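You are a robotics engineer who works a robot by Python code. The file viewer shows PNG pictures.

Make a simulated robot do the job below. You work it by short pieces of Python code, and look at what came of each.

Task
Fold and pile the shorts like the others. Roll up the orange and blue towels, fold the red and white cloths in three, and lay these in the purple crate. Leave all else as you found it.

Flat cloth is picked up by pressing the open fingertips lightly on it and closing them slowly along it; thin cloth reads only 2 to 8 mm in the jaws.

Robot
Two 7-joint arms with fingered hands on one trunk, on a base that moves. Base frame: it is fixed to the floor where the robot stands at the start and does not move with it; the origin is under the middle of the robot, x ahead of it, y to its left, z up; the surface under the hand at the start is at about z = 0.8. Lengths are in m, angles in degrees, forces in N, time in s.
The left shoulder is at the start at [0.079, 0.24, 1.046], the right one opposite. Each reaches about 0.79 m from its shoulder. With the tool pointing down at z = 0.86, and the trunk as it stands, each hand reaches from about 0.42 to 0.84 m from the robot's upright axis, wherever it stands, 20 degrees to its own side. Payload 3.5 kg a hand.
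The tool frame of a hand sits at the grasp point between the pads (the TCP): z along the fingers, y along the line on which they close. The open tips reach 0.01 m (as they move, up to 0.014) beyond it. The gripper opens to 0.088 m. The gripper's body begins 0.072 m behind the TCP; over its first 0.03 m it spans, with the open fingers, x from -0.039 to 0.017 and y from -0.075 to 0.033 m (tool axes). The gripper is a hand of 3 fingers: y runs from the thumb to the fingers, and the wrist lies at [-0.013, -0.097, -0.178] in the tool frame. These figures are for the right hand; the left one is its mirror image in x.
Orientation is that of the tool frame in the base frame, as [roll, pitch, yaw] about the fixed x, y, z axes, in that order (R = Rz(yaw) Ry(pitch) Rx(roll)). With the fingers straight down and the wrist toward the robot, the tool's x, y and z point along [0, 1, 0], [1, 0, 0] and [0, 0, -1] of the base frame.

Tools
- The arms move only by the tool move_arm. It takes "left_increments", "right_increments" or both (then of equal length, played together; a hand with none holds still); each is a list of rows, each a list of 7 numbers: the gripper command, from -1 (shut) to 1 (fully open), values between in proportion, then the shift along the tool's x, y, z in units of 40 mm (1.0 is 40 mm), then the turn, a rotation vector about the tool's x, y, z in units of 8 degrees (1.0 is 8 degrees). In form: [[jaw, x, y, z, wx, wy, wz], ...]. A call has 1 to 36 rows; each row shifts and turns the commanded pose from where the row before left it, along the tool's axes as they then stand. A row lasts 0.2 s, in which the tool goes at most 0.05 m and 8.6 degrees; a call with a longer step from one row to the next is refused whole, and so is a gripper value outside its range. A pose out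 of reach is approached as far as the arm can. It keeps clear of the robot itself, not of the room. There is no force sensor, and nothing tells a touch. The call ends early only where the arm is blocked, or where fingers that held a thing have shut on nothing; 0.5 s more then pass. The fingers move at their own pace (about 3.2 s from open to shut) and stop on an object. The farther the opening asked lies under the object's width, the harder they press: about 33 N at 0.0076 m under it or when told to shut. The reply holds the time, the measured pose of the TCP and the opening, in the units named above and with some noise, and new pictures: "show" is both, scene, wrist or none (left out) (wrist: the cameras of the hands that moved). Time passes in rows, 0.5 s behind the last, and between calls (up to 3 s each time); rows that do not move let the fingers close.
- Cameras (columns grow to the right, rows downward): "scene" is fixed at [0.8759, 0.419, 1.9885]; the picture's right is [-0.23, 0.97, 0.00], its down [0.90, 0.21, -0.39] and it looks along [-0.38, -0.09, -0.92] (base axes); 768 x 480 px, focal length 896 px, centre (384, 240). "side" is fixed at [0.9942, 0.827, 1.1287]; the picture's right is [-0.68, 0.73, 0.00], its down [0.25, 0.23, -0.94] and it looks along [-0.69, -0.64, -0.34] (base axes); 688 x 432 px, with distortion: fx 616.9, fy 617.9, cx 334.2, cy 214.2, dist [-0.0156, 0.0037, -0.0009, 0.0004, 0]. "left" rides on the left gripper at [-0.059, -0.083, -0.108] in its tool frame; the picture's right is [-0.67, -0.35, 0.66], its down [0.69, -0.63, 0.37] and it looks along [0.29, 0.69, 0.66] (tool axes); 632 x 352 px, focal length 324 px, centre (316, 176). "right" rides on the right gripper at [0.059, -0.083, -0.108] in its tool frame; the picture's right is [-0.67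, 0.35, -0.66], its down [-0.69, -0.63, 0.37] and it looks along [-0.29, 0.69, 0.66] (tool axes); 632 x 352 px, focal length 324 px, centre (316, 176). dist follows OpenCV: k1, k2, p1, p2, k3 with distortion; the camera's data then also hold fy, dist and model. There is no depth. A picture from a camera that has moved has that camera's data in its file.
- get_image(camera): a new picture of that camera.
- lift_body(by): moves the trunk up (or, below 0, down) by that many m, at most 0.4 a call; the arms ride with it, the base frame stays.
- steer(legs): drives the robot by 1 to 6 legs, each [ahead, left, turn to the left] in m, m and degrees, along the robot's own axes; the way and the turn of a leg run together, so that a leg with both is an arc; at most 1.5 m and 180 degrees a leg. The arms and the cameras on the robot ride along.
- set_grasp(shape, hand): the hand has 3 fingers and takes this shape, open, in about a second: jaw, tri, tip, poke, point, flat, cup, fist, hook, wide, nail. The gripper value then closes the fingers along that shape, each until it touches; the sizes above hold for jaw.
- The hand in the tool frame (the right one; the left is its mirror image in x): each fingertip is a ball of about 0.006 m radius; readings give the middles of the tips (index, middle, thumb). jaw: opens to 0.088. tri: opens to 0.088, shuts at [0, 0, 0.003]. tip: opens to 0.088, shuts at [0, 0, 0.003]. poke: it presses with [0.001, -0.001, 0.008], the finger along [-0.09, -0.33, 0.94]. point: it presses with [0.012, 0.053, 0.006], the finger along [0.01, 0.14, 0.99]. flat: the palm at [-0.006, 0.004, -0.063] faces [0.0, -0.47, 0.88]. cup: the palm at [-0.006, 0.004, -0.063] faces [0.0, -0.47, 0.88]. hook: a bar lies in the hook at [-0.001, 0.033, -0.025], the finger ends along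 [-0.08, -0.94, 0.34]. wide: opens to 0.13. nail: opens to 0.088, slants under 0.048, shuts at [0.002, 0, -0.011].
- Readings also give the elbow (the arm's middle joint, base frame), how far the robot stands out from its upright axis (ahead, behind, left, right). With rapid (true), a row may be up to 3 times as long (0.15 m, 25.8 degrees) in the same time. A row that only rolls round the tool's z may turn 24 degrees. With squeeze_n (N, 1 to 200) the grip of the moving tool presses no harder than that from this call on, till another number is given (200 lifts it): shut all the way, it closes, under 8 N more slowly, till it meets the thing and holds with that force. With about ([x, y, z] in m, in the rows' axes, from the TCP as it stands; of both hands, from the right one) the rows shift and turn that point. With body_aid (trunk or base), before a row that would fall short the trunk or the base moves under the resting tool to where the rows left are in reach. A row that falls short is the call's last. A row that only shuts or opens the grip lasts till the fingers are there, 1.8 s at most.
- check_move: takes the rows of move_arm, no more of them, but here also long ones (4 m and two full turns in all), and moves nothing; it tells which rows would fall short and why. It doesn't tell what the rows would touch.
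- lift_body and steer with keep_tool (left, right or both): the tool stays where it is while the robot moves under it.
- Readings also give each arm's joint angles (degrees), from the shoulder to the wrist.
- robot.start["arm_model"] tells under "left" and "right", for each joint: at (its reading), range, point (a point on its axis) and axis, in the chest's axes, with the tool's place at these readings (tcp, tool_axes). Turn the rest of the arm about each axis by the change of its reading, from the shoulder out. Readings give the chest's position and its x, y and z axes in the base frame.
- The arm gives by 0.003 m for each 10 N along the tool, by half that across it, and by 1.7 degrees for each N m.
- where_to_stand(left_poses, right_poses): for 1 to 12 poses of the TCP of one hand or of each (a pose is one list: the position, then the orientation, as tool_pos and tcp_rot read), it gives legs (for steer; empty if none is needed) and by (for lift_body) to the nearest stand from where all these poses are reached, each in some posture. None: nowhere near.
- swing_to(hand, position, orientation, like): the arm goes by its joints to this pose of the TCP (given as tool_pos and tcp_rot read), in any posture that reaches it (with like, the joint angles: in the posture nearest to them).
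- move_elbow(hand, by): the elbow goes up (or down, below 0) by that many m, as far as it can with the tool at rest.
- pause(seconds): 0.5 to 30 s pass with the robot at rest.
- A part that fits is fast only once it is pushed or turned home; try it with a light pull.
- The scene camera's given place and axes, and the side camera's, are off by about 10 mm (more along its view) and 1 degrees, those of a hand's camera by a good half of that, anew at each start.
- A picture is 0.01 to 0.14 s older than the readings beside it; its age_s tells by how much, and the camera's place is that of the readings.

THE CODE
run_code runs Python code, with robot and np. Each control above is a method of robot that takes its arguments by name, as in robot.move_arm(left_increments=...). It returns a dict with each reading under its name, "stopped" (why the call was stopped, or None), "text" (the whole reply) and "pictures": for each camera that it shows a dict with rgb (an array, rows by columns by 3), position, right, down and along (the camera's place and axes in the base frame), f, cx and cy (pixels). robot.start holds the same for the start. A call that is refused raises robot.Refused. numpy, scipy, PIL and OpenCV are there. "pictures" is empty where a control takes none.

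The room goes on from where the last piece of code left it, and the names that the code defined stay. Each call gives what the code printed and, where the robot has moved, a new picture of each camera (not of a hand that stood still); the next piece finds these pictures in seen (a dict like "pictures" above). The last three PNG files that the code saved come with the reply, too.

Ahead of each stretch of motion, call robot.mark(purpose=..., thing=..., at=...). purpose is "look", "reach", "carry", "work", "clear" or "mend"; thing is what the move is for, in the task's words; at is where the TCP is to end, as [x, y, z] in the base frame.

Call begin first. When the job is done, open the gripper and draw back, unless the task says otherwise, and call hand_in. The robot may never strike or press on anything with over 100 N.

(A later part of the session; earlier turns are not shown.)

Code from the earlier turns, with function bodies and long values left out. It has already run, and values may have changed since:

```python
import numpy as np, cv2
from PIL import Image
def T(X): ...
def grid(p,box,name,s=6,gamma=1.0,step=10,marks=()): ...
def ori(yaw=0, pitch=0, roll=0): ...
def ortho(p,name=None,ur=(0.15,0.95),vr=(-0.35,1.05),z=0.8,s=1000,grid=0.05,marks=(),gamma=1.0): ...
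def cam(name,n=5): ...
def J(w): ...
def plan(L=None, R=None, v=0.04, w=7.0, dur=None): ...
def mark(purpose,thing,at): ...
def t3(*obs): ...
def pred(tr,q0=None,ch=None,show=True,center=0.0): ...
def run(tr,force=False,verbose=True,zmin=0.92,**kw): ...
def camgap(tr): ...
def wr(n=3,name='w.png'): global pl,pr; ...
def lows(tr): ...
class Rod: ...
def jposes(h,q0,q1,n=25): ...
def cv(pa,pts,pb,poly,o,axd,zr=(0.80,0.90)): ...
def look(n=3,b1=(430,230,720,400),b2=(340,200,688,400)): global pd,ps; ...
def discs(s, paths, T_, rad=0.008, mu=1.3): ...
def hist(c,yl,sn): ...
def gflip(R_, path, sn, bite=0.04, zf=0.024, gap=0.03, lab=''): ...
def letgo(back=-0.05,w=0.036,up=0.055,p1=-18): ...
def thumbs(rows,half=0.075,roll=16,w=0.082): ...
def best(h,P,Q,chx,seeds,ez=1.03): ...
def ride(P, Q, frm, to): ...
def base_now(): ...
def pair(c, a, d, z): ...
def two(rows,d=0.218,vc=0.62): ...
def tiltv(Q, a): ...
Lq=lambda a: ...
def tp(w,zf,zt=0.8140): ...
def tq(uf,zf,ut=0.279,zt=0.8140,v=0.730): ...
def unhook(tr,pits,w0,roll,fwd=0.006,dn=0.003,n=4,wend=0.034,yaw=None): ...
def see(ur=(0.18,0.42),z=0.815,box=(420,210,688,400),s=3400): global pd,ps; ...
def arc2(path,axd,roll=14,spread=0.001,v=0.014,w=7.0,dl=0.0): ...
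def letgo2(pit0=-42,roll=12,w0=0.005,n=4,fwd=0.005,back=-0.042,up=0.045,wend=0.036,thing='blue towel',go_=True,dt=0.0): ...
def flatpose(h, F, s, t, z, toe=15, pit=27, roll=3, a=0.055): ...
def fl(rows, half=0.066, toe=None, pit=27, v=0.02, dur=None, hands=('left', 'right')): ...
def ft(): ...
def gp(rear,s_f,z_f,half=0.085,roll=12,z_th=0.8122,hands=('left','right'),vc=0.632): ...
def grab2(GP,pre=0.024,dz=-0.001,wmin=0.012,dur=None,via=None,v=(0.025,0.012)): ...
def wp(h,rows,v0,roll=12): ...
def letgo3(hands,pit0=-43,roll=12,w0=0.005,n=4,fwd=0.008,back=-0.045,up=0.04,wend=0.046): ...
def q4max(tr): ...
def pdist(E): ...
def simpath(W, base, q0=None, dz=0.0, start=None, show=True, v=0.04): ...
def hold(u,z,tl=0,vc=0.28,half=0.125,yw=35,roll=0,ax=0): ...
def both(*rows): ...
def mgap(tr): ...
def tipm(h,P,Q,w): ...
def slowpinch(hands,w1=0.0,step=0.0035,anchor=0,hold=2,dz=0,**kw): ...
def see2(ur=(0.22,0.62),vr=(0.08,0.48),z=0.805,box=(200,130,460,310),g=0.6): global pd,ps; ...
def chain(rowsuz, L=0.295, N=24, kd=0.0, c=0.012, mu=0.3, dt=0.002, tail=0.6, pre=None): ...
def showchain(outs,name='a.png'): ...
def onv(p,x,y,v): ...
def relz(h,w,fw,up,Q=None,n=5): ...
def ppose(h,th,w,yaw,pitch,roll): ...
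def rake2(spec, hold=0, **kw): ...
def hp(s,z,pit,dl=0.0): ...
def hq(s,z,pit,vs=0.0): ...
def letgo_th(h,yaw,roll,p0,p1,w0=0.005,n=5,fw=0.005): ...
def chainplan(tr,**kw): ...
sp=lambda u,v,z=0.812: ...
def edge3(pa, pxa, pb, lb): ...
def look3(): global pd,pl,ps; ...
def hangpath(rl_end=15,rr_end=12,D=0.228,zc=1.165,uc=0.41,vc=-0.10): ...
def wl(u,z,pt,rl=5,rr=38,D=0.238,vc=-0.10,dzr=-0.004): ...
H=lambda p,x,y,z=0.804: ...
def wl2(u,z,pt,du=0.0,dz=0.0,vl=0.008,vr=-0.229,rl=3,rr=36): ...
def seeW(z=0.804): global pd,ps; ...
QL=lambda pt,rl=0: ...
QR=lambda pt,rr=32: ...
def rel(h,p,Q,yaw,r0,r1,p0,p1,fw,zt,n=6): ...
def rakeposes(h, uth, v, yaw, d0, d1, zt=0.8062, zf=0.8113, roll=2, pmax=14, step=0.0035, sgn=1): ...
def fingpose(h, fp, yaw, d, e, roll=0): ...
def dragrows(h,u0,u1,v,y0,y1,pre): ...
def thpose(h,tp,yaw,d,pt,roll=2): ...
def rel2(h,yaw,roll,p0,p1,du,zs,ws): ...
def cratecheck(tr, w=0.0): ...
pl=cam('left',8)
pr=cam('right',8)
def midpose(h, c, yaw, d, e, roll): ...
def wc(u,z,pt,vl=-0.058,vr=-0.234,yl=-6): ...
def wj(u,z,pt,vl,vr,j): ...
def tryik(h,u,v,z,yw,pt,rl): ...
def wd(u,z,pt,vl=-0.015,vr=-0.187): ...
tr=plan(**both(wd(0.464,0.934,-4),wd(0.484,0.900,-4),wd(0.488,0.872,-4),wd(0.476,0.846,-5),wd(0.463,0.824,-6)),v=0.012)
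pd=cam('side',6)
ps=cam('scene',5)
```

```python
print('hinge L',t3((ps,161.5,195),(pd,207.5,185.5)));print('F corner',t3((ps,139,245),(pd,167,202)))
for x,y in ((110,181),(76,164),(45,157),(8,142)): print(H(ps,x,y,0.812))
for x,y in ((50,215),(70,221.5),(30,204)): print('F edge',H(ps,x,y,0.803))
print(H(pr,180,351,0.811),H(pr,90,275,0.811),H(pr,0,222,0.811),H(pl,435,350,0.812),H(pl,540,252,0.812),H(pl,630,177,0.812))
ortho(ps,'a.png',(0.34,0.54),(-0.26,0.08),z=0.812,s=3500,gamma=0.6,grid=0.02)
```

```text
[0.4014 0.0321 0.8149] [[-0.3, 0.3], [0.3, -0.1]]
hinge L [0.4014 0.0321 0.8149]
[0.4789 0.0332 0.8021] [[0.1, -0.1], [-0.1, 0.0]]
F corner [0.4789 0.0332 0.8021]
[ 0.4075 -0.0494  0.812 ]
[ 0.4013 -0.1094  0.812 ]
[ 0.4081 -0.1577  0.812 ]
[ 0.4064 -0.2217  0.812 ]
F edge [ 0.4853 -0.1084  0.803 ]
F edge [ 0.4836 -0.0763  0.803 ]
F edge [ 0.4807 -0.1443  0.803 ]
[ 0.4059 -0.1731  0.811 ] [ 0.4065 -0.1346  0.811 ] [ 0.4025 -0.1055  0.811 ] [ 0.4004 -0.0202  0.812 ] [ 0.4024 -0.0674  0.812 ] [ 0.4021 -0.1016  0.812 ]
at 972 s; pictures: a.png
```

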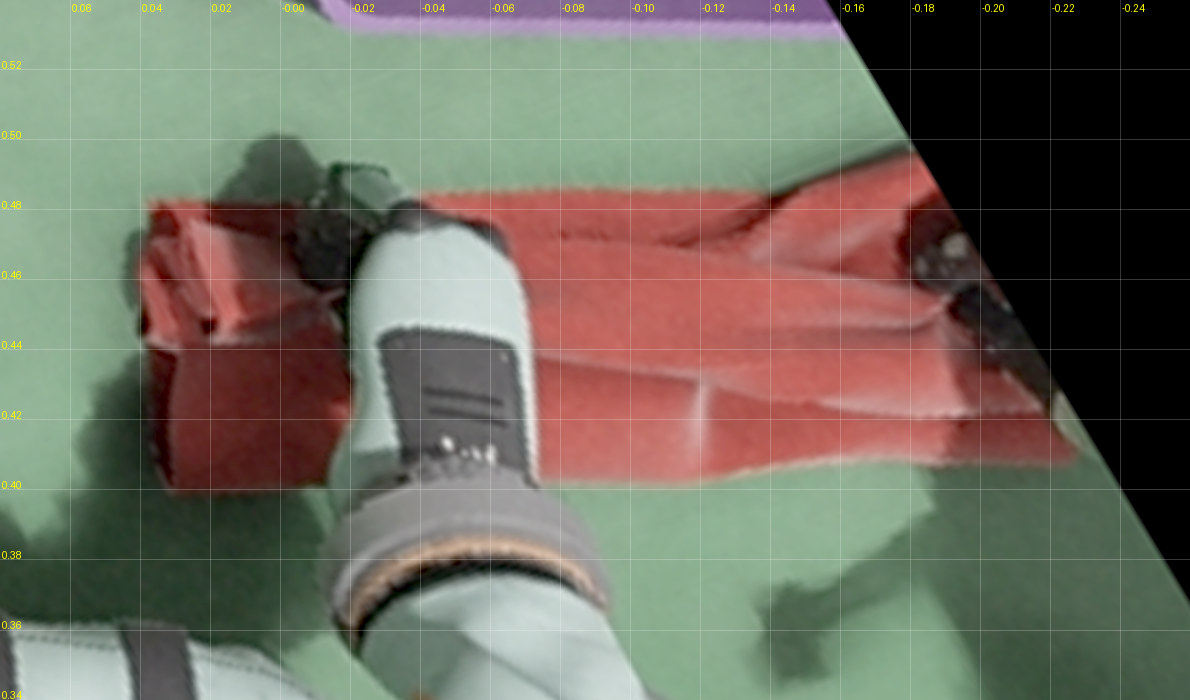

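```python
tr=plan(**both(wd(0.486,0.826,4)),v=0.007)
j=J(0.04)
tr=chainplan(tr,**both(wj(0.484,0.830,8,-0.015,-0.187,j),wj(0.482,0.86,8,-0.015,-0.188,j),wj(0.50,0.935,2,-0.02,-0.20,j),wj(0.635,0.95,-13,-0.04,-0.245,j)),v=[0.0015,0.012,0.025,0.03])
print({h:len(x) for h,x in tr.items()},mgap(tr),camgap(tr).min(),q4max(tr),cratecheck(tr));q=pred(tr)
for p,Q,j_ in tr['left']: print(np.round(T(p),3),round(j_,2),end=' ')
```

```text
{'left': 22, 'right': 22} 0.032852073967822124 0.08885207396782212 {'left': np.float64(130.7), 'right': np.float64(133.9)} {'left': (np.float64(0.0055), ('near', 6, 6)), 'right': (np.float64(0.0055), ('near', 6, 6))}
 pred left q [92, 30, -40, 72, 94, -117, 88] el end [0.41 0.2  1.03] min z 0.93 v 0.20..0.31 err 0.0003
 pred right q [92, 52, -52, 77, 106, -100, 68] el end [ 0.36 -0.44  1.07] min z 0.98 v -0.51..-0.44 err 0.0002
[ 0.465 -0.015  0.824] -1 [ 0.469 -0.015  0.824] -1 [ 0.474 -0.015  0.825] -1 [ 0.48  -0.015  0.826] -1 [ 0.484 -0.015  0.826] -1 [ 0.486 -0.015  0.826] -1 [ 0.486 -0.015  0.826] -0.09 [ 0.485 -0.015  0.827] -0.09 [ 0.485 -0.015  0.828] -0.09 [ 0.484 -0.015  0.83 ] -0.09 [ 0.483 -0.015  0.838] -0.09 [ 0.482 -0.015  0.852] -0.09 [ 0.483 -0.015  0.87 ] -0.09 [ 0.487 -0.016  0.898] -0.09 [ 0.494 -0.018  0.924] -0.09 [ 0.502 -0.02   0.936] -0.09 [ 0.52  -0.024  0.94 ] -0.09 [ 0.547 -0.028  0.944] -0.09 [ 0.577 -0.032  0.946] -0.09 [ 0.606 -0.036  0.948] -0.09 [ 0.627 -0.039  0.95 ] -0.09 [ 0.635 -0.04   0.95 ] -0.09
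at 972 s; pictures: none, as the robot has not moved
```

```python
tr=plan(**both(wd(0.483,0.826,4)),v=0.007)
j=J(0.030)
tr=chainplan(tr,**both(wj(0.481,0.830,9,-0.015,-0.187,j),wj(0.478,0.86,9,-0.015,-0.188,j),wj(0.497,0.94,3,-0.02,-0.20,j),wj(0.635,0.95,-13,-0.04,-0.245,j)),v=[0.0015,0.012,0.025,0.03])
print({h:len(x) for h,x in tr.items()},mgap(tr),camgap(tr).min(),q4max(tr),cratecheck(tr))
mark('clear','red cloth',(0.635,-0.04,0.95))
r=run(tr,force=True);wr()
ps=cam('scene',5)
ortho(ps,'a.png',(0.34,0.54),(-0.26,0.08),z=0.812,s=3000,gamma=0.6,grid=0.02)
b=ortho(pl,None,(0.54,0.78),(-0.33,0.04),z=0.814,s=2500,gamma=1.2,grid=0.02)
c=ortho(pr,None,(0.54,0.78),(-0.33,0.04),z=0.814,s=2500,gamma=1.2,grid=0.02)
Image.fromarray(np.concatenate([np.array(b),np.array(c)],0)).save('bc.png')
```

```text
{'left': 21, 'right': 21} 0.03299187173618645 0.08899187173618645 {'left': np.float64(132.0), 'right': np.float64(135.3)} {'left': (np.float64(0.0115), ('near', 5, 6)), 'right': (np.float64(0.0115), ('near', 5, 6))}
t 977.3 base [-0.0018 -0.0457] -11.0 chest [ 0.0457 -0.0521  1.0597]
  left [ 0.6354 -0.0388  0.95  ] err mm [0.4 1.2 0. ] 0.1 deg w 0.0301 tipz [0.9366 0.9355 0.9457] q [91, 30, -40, 74, 95, -118, 89] el [0.41 0.2  1.03]
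  right [ 0.6351 -0.2456  0.9511] err mm [ 0.1 -0.6  1.1] 0.2 deg w 0.0304 tipz [0.9381 0.9363 0.9478] q [92, 53, -51, 78, 107, -101, 68] el [ 0.35 -0.44  1.07]
at 977 s; pictures: scene, right, left, side, w.png, a.png, bc.png
```

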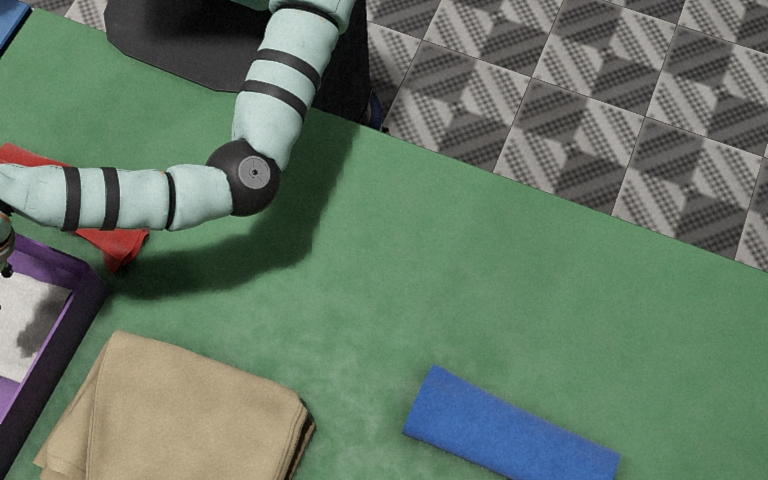

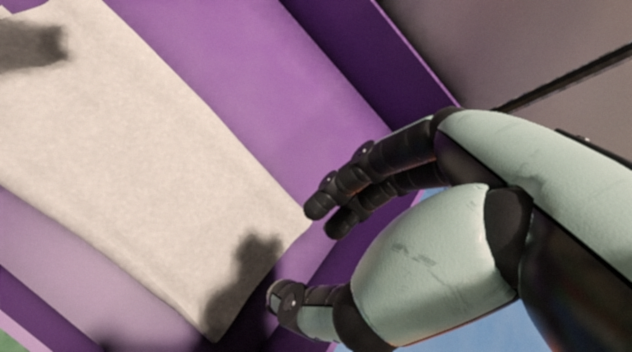

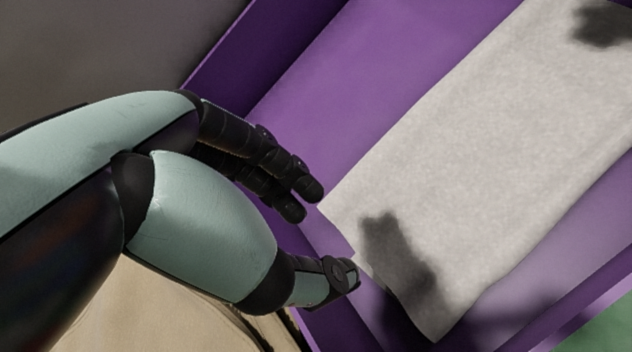

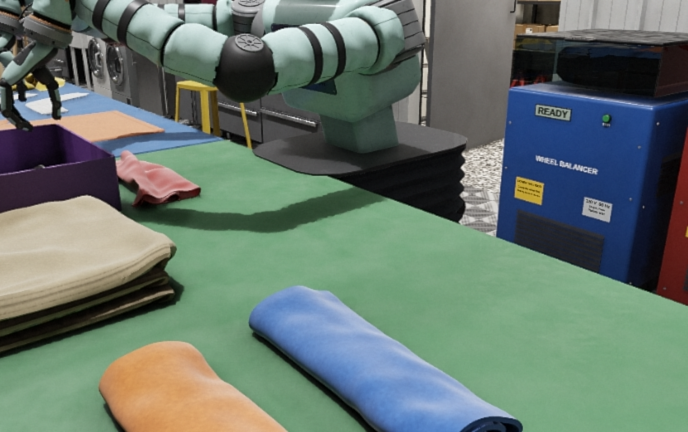

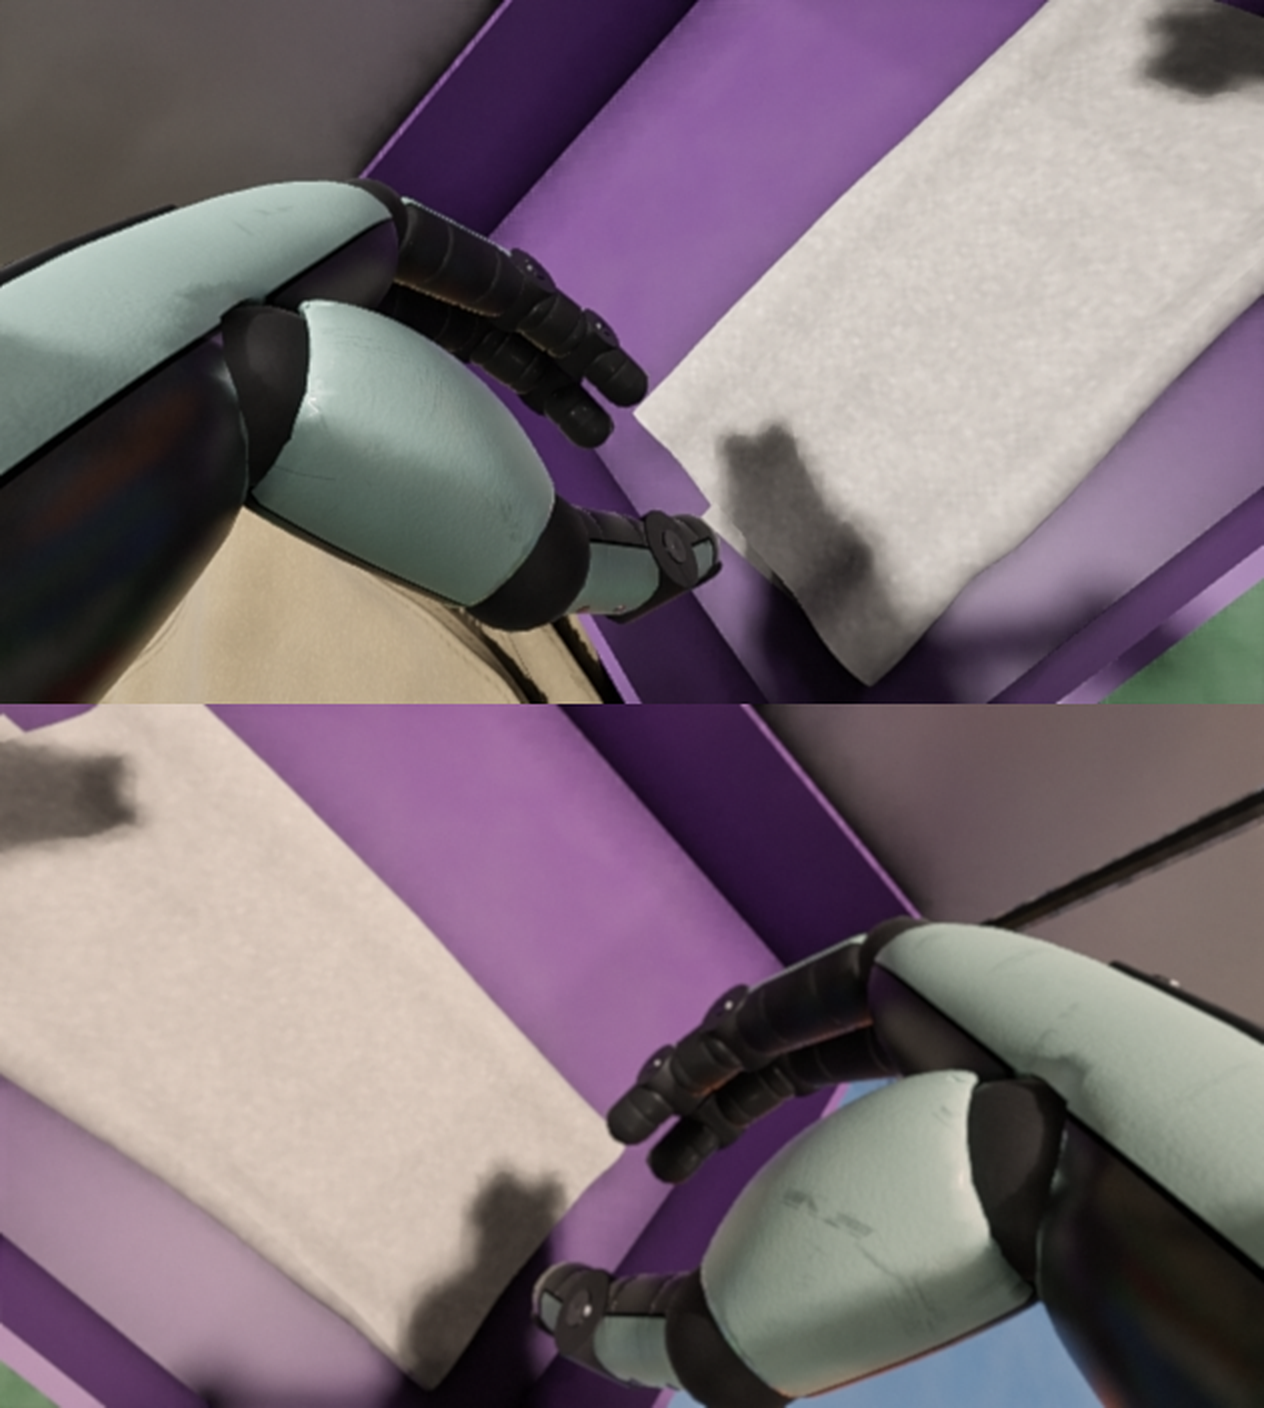

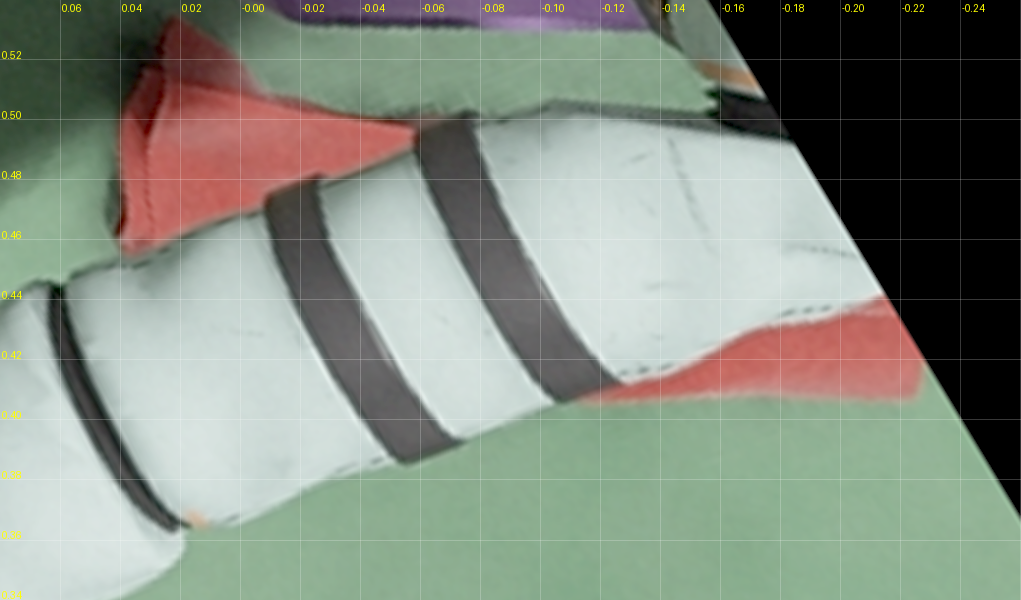

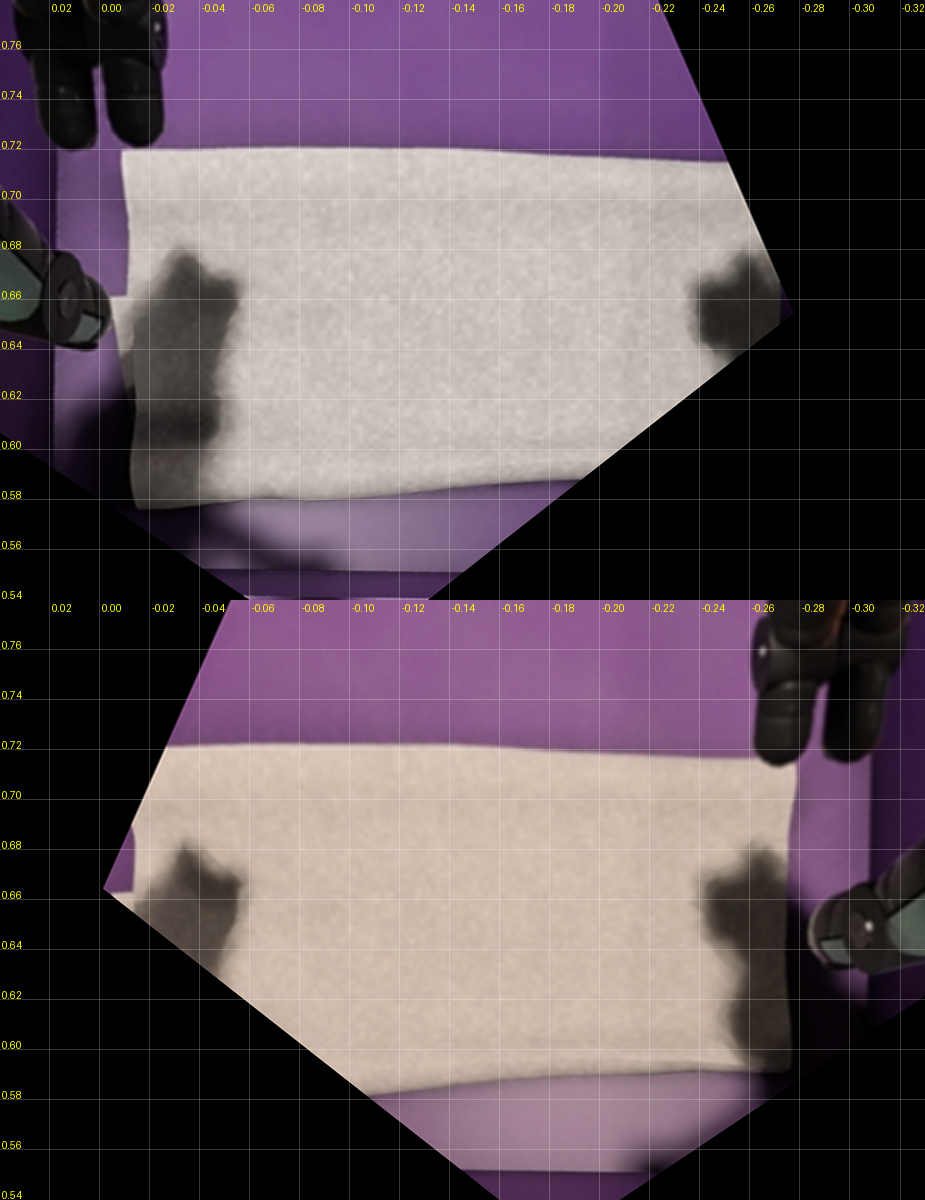

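```python
G={'left':(0.710,-0.058,-4,7,5),'right':(0.7055,-0.232,2,7,5)}
st={h:midpose(h,(u,v,0.811+0.02*np.sin(np.radians(e))),yw,0.040,e,rl) for h,(u,v,yw,e,rl) in G.items()}
a,b=T(st['left'][0]),T(st['right'][0])
tr=plan(L=[(a+np.array([-0.002,0,0.035]),st['left'][1],st['left'][2]),(a,st['left'][1],st['left'][2])],R=[(b+np.array([-0.002,0,0.035]),st['right'][1],st['right'][2]),(b,st['right'][1],st['right'][2])],v=[0.025,0.010])
print(len(tr['left']),round(mgap(tr),3),camgap(tr).min().round(3),lows(tr),cratecheck(tr));q=pred(tr)
mark('mend','white cloth',tuple(a))
r=run(tr,force=True,squeeze_n=25);wr()
```

```text
11 0.019 0.075 {'left': np.float64(0.8055), 'right': np.float64(0.8055)} {'left': (np.float64(0.0326), ('left', 10, 12)), 'right': (np.float64(0.0346), ('right', 10, 12))}
 pred left q [86, 18, -45, 48, 65, -82, 66] el end [0.41 0.15 0.98] min z 0.98 v 0.15..0.20 err 0.0003
 pred right q [83, 38, -54, 60, 80, -75, 56] el end [ 0.37 -0.39  0.99] min z 0.99 v -0.44..-0.39 err 0.0002
t 980.0 base [-0.0018 -0.0457] -11.0 chest [ 0.0452 -0.052   1.0598]
  left [ 0.7109 -0.059   0.8164] err mm [0.5 0.8 0.6] 0.2 deg w 0.0288 tipz [0.8054 0.8057 0.8099] q [86, 18, -45, 49, 65, -83, 67] el [0.4  0.15 0.98]
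  right [ 0.7056 -0.2303  0.8169] err mm [-0.3 -0.1  1.1] 0.2 deg w 0.0285 tipz [0.8063 0.8051 0.8102] q [83, 39, -54, 61, 80, -76, 57] el [ 0.37 -0.39  1.  ]
at 980 s; pictures: scene, right, left, side, w.png
```

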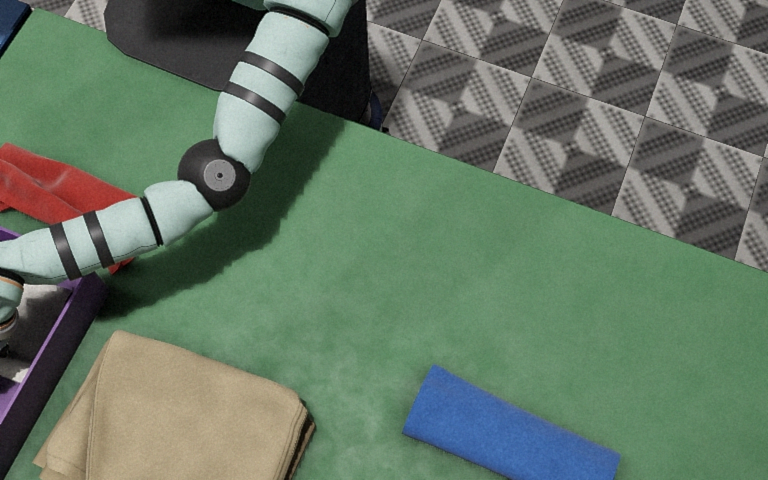

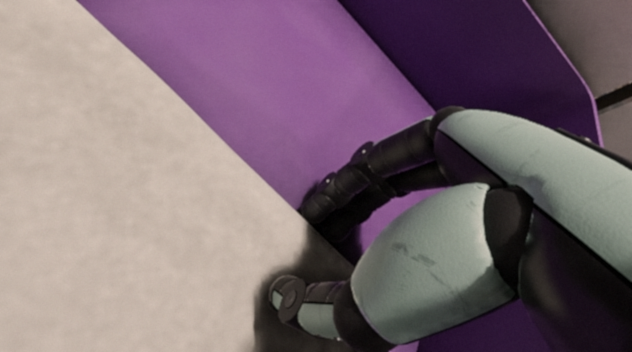

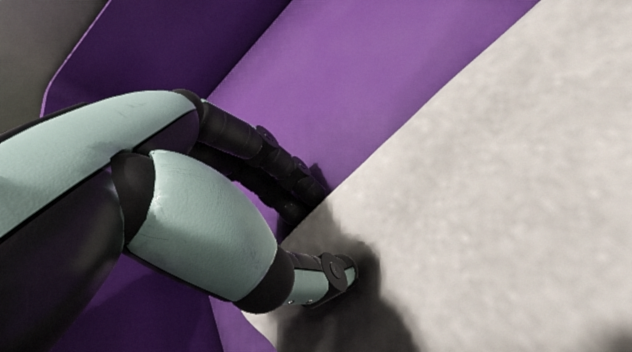

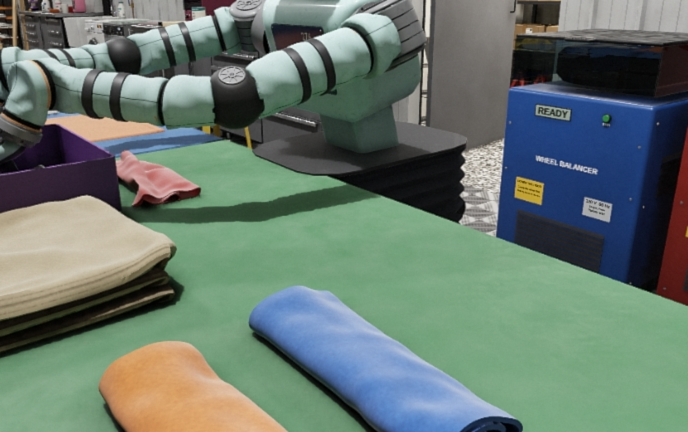

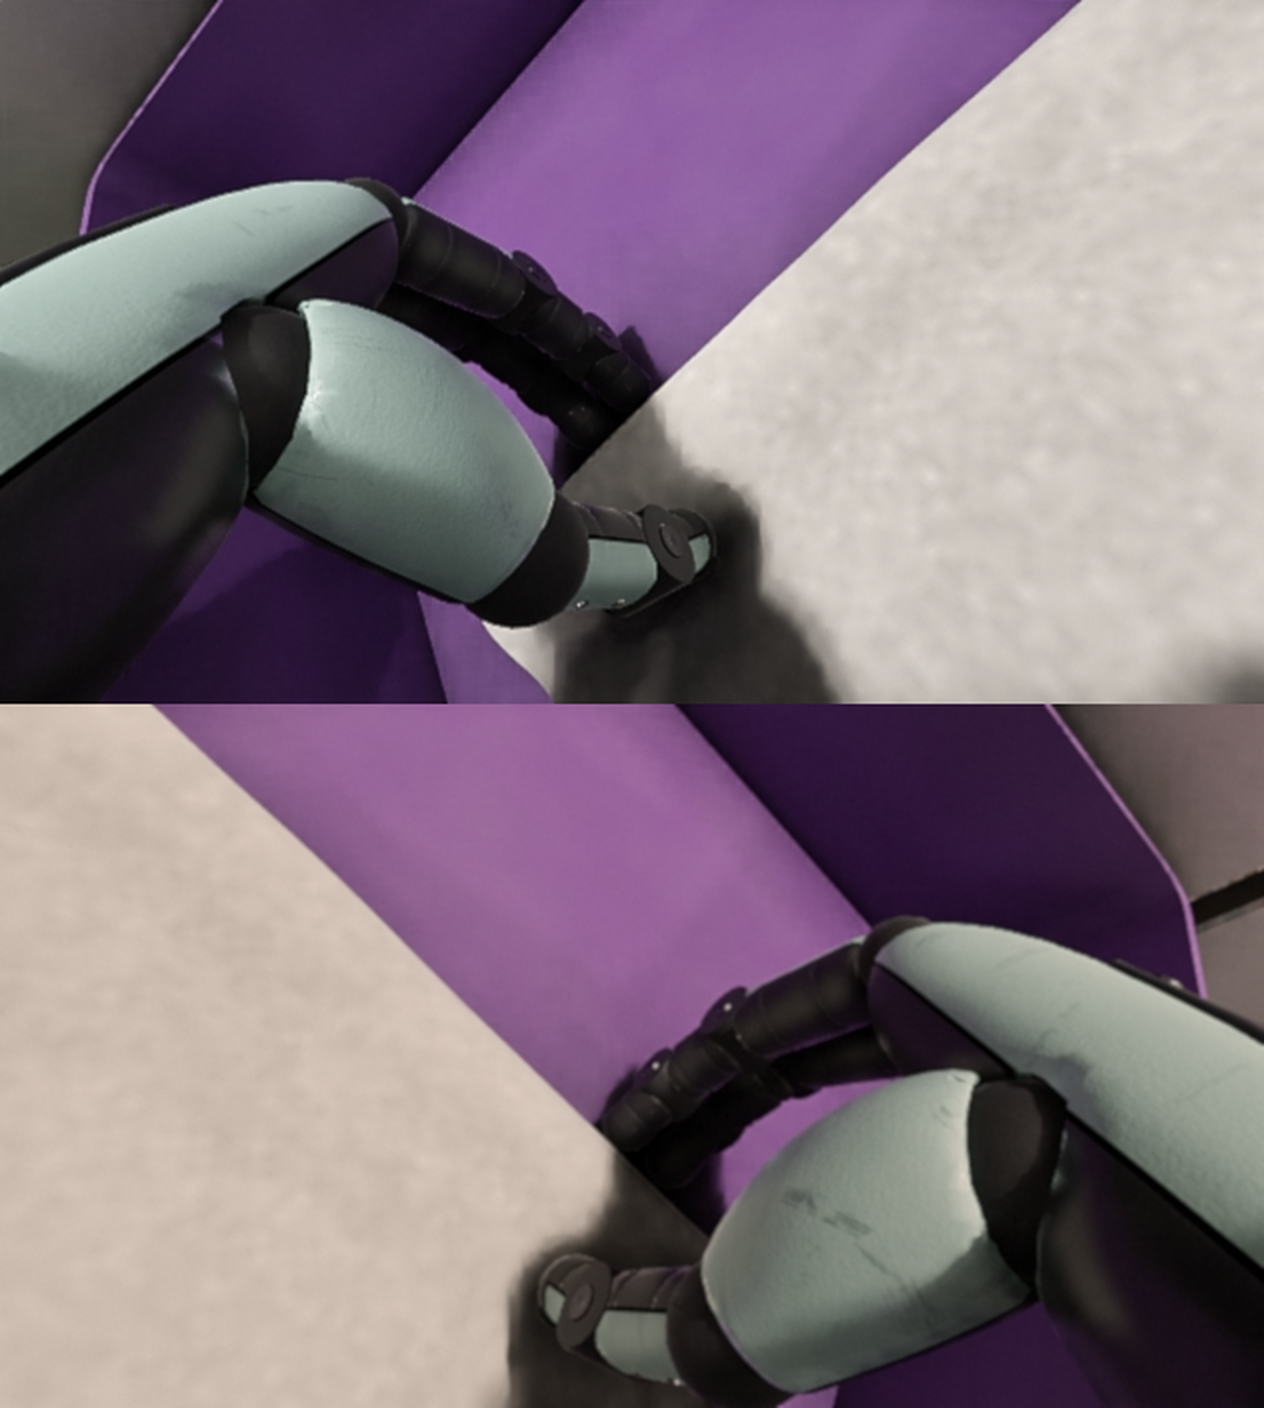

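```python
for p,pts,u0,camu,camz in ((pl,[(345,178),(378,148)],0.7208,0.5855,1.075),(pr,[(285,195),(240,152)],0.7175,0.5855,1.075)):
    print(np.round(T(p['position']),4))
    for x,y in pts:
        for z in (0.808,0.812,0.816,0.820,0.824):
            uo=camu+(u0-camu)*(camz-z)/(camz-0.814)
            print(z,np.round(H(p,x,y,z)[:2],4),round(uo,4),end=' | ')
        print()
grid(pl,(240,140,400,300),'a.png',s=6,gamma=0.5,step=20)
```

```text
[ 0.6355 -0.1005  0.929 ]
0.808 [ 0.7256 -0.0814] 0.7239 | 0.812 [ 0.7226 -0.082 ] 0.7218 | 0.816 [ 0.7197 -0.0826] 0.7198 | 0.82 [ 0.7167 -0.0833] 0.7177 | 0.824 [ 0.7137 -0.0839] 0.7156 | 
0.808 [ 0.7247 -0.1018] 0.7239 | 0.812 [ 0.7217 -0.1018] 0.7218 | 0.816 [ 0.7188 -0.1017] 0.7198 | 0.82 [ 0.7158 -0.1017] 0.7177 | 0.824 [ 0.7129 -0.1016] 0.7156 | 
[ 0.6428 -0.1845  0.9311]
0.808 [ 0.7239 -0.2107] 0.7205 | 0.812 [ 0.7212 -0.2099] 0.7185 | 0.816 [ 0.7186 -0.209 ] 0.7165 | 0.82 [ 0.716  -0.2082] 0.7145 | 0.824 [ 0.7133 -0.2073] 0.7124 | 
0.808 [ 0.7249 -0.1828] 0.7205 | 0.812 [ 0.7222 -0.1829] 0.7185 | 0.816 [ 0.7196 -0.1829] 0.7165 | 0.82 [ 0.7169 -0.183 ] 0.7145 | 0.824 [ 0.7142 -0.183 ] 0.7124 |
at 980 s; pictures: a.png
```

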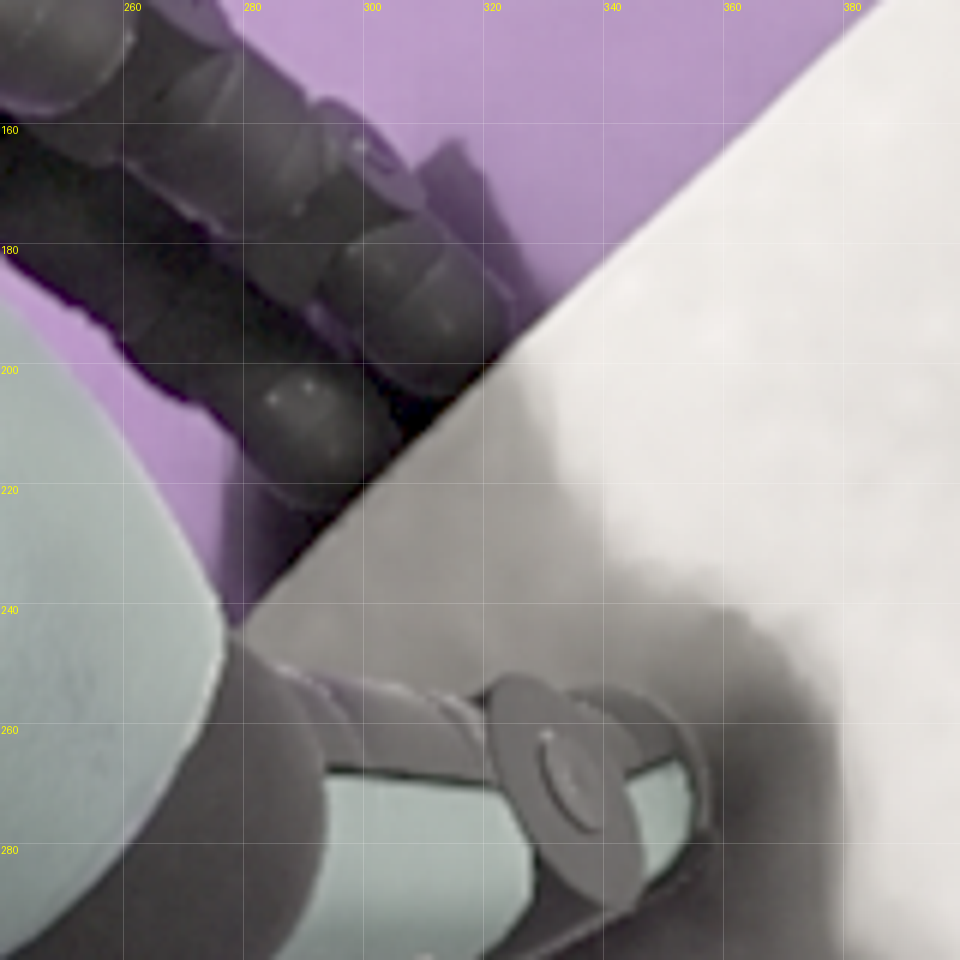

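```python
tr={}
for h,(u,v,yw,e0,rl) in G.items():
    x=[]
    for d,e in ((0.036,7),(0.032,7.5),(0.028,8),(0.024,8),(0.020,8),(0.0165,8)):
        x.append(fingpose(h,(u+0.02-0.42*(0.040-d),v+0.02*np.sin(np.radians(yw)),0.8108),yw,d,e,rl))
    p,Q,j=x[-1];x+=[(p,Q,-1)]*3;tr[h]=x
print(round(mgap(tr),3),camgap(tr).min().round(3))
mark('mend','white cloth',tuple(T(tr['left'][-1][0])))
r=run(tr,force=True,squeeze_n=25);wr()
```

```text
0.018 0.074
t 982.3 base [-0.0018 -0.0457] -11.0 chest [ 0.0456 -0.052   1.0597]
  left [ 0.7128 -0.0593  0.8142] err mm [ 0.5  1.3 -0.1] 0.2 deg w 0.007 tipz [0.8046 0.8048 0.8095] q [86, 18, -45, 50, 64, -82, 67] el [0.4  0.15 0.98]
  right [ 0.7083 -0.2304  0.8151] err mm [ 0.4 -0.6  0.8] 0.1 deg w 0.0042 tipz [0.8061 0.8056 0.8102] q [82, 39, -54, 61, 79, -75, 57] el [ 0.37 -0.39  1.  ]
at 982 s; pictures: scene, right, left, side, w.png
```

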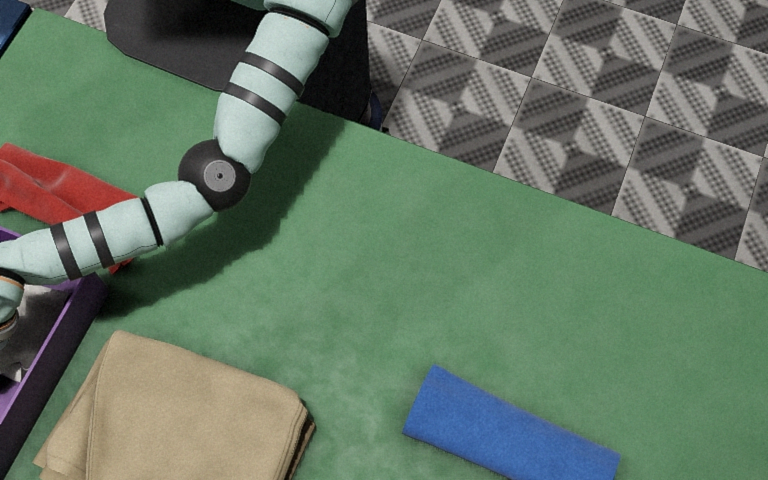

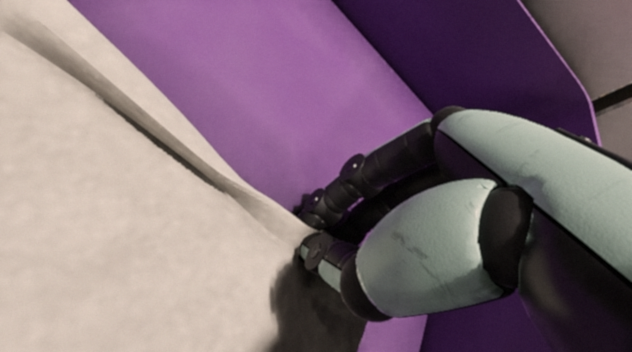

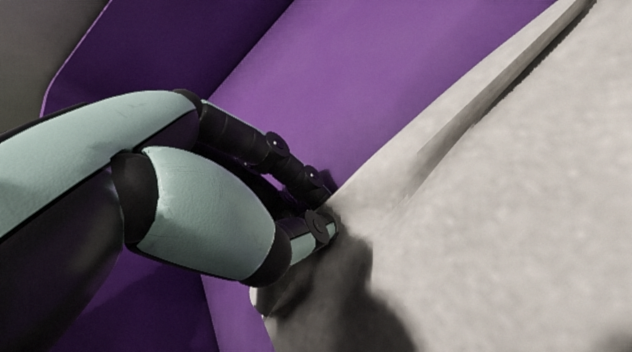

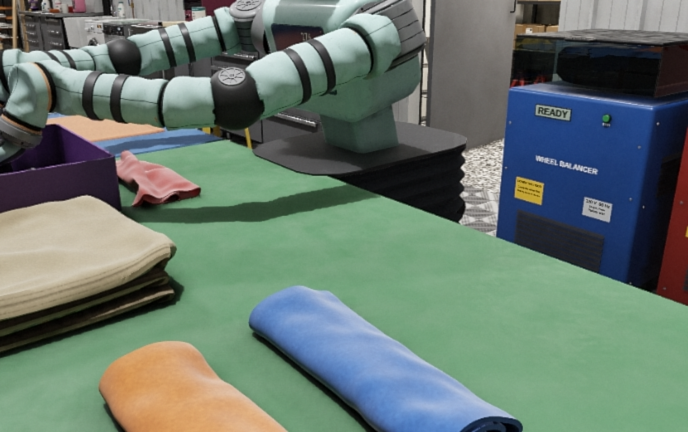

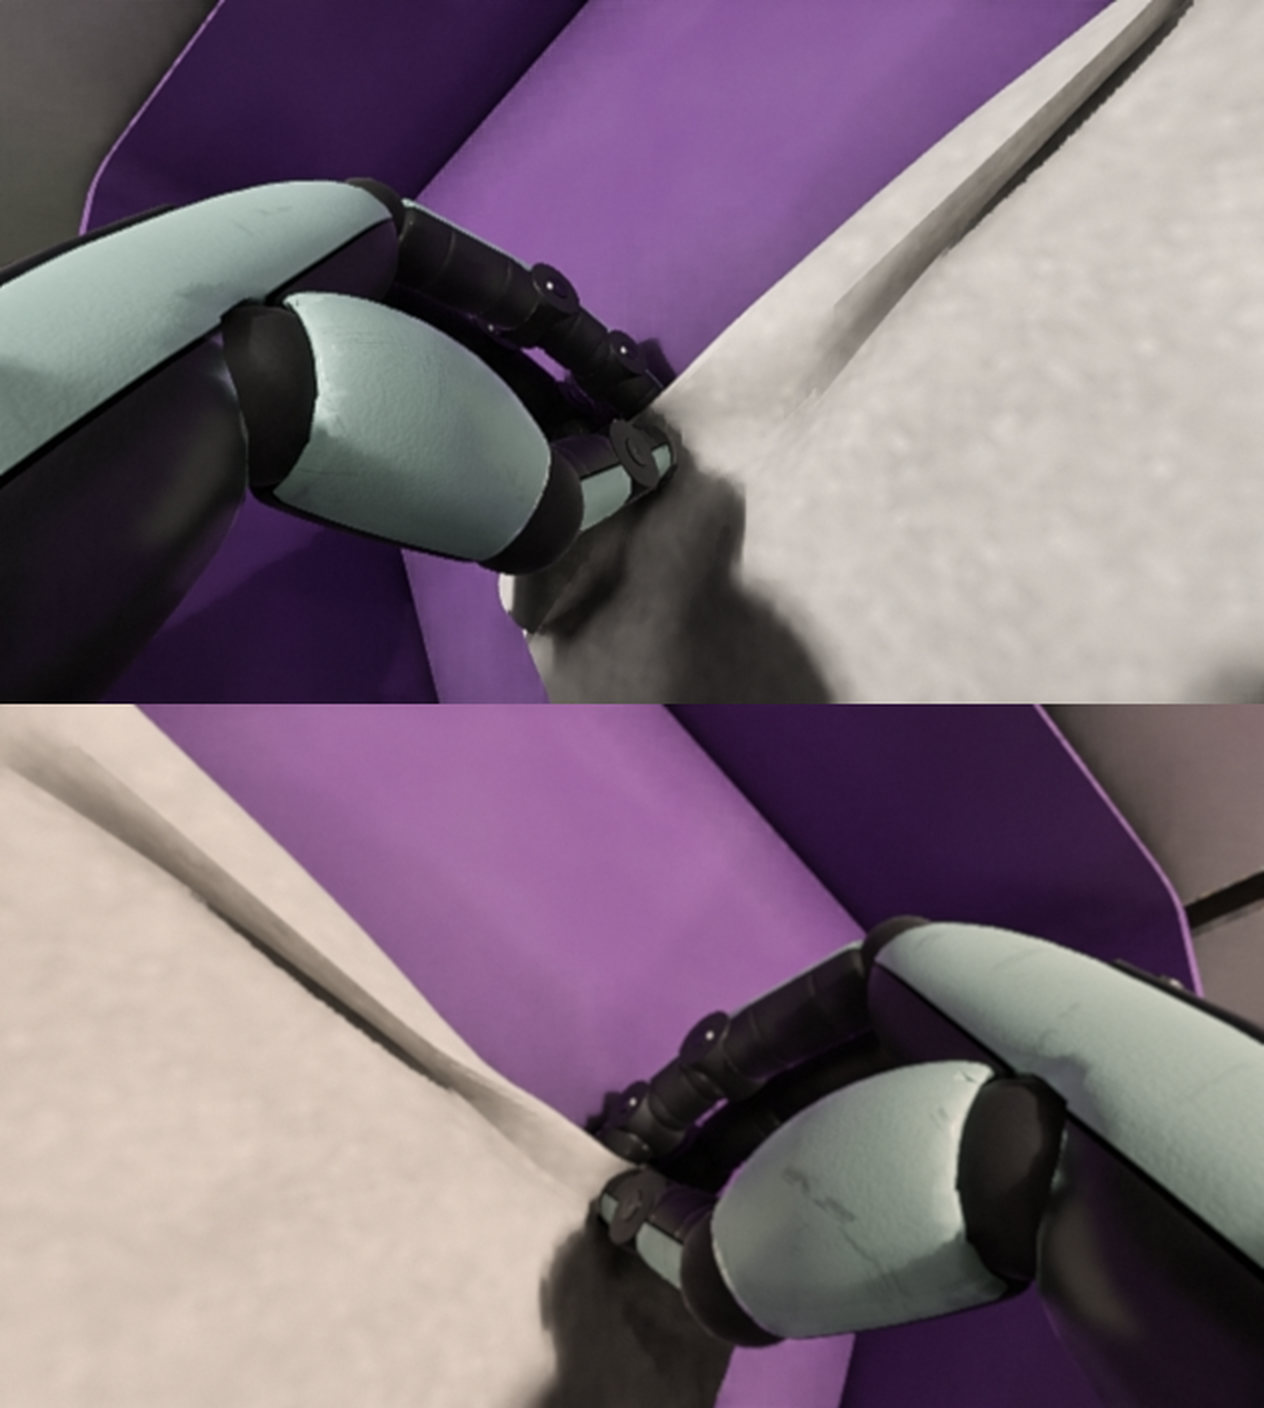

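```python
mark('mend','white cloth',(0.64,-0.059,1.075))
tr=plan(L=[((0.706,-0.060,0.86),ori(-5,-4,-5),None),((0.668,-0.059,0.96),ori(-6,0,-6),None),((0.64,-0.058,1.075),ori(-6,4,-6),None)],R=[((0.702,-0.231,0.86),ori(4,-4,5),None),((0.666,-0.231,0.96),ori(5,0,6),None),((0.64,-0.231,1.075),ori(6,4,6),None)],v=[0.014,0.024,0.024])
print(len(tr['left']),round(mgap(tr),3),cratecheck(tr));q=pred(tr)
r=run(tr,force=True);wr()
pd=cam('side',6);grid(pd,(0,10,130,190),'sd.png',s=6,gamma=1.0)
ps=cam('scene',5);grid(ps,(0,180,120,400),'sc.png',s=5,gamma=1.0,step=20)
```

```text
15 0.019 {'left': (np.float64(0.034), ('left', 0, 12)), 'right': (np.float64(0.0356), ('right', 0, 12))}
 pred left q [101, 31, -36, 78, 88, -119, 92] el end [0.42 0.19 1.08] min z 0.98 v 0.15..0.19 err 0.0003
 pred right q [100, 56, -47, 84, 101, -99, 72] el end [ 0.35 -0.45  1.11] min z 0.99 v -0.45..-0.39 err 0.0003
t 985.8 base [-0.0018 -0.0457] -11.0 chest [ 0.0456 -0.0521  1.0593]
  left [ 0.6398 -0.0569  1.0751] err mm [-0.2  1.1  0.1] 0.1 deg w 0.0054 tipz [1.0679 1.0676 1.0704] q [101, 31, -37, 79, 90, -120, 92] el [0.42 0.2  1.09]
  right [ 0.6399 -0.2314  1.0754] err mm [-0.1 -0.4  0.4] 0.3 deg w 0.0038 tipz [1.0674 1.0665 1.0707] q [100, 57, -47, 85, 102, -99, 72] el [ 0.34 -0.45  1.12]
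at 988 s; pictures: scene, right, left, side, w.png, sd.png, sc.png
```

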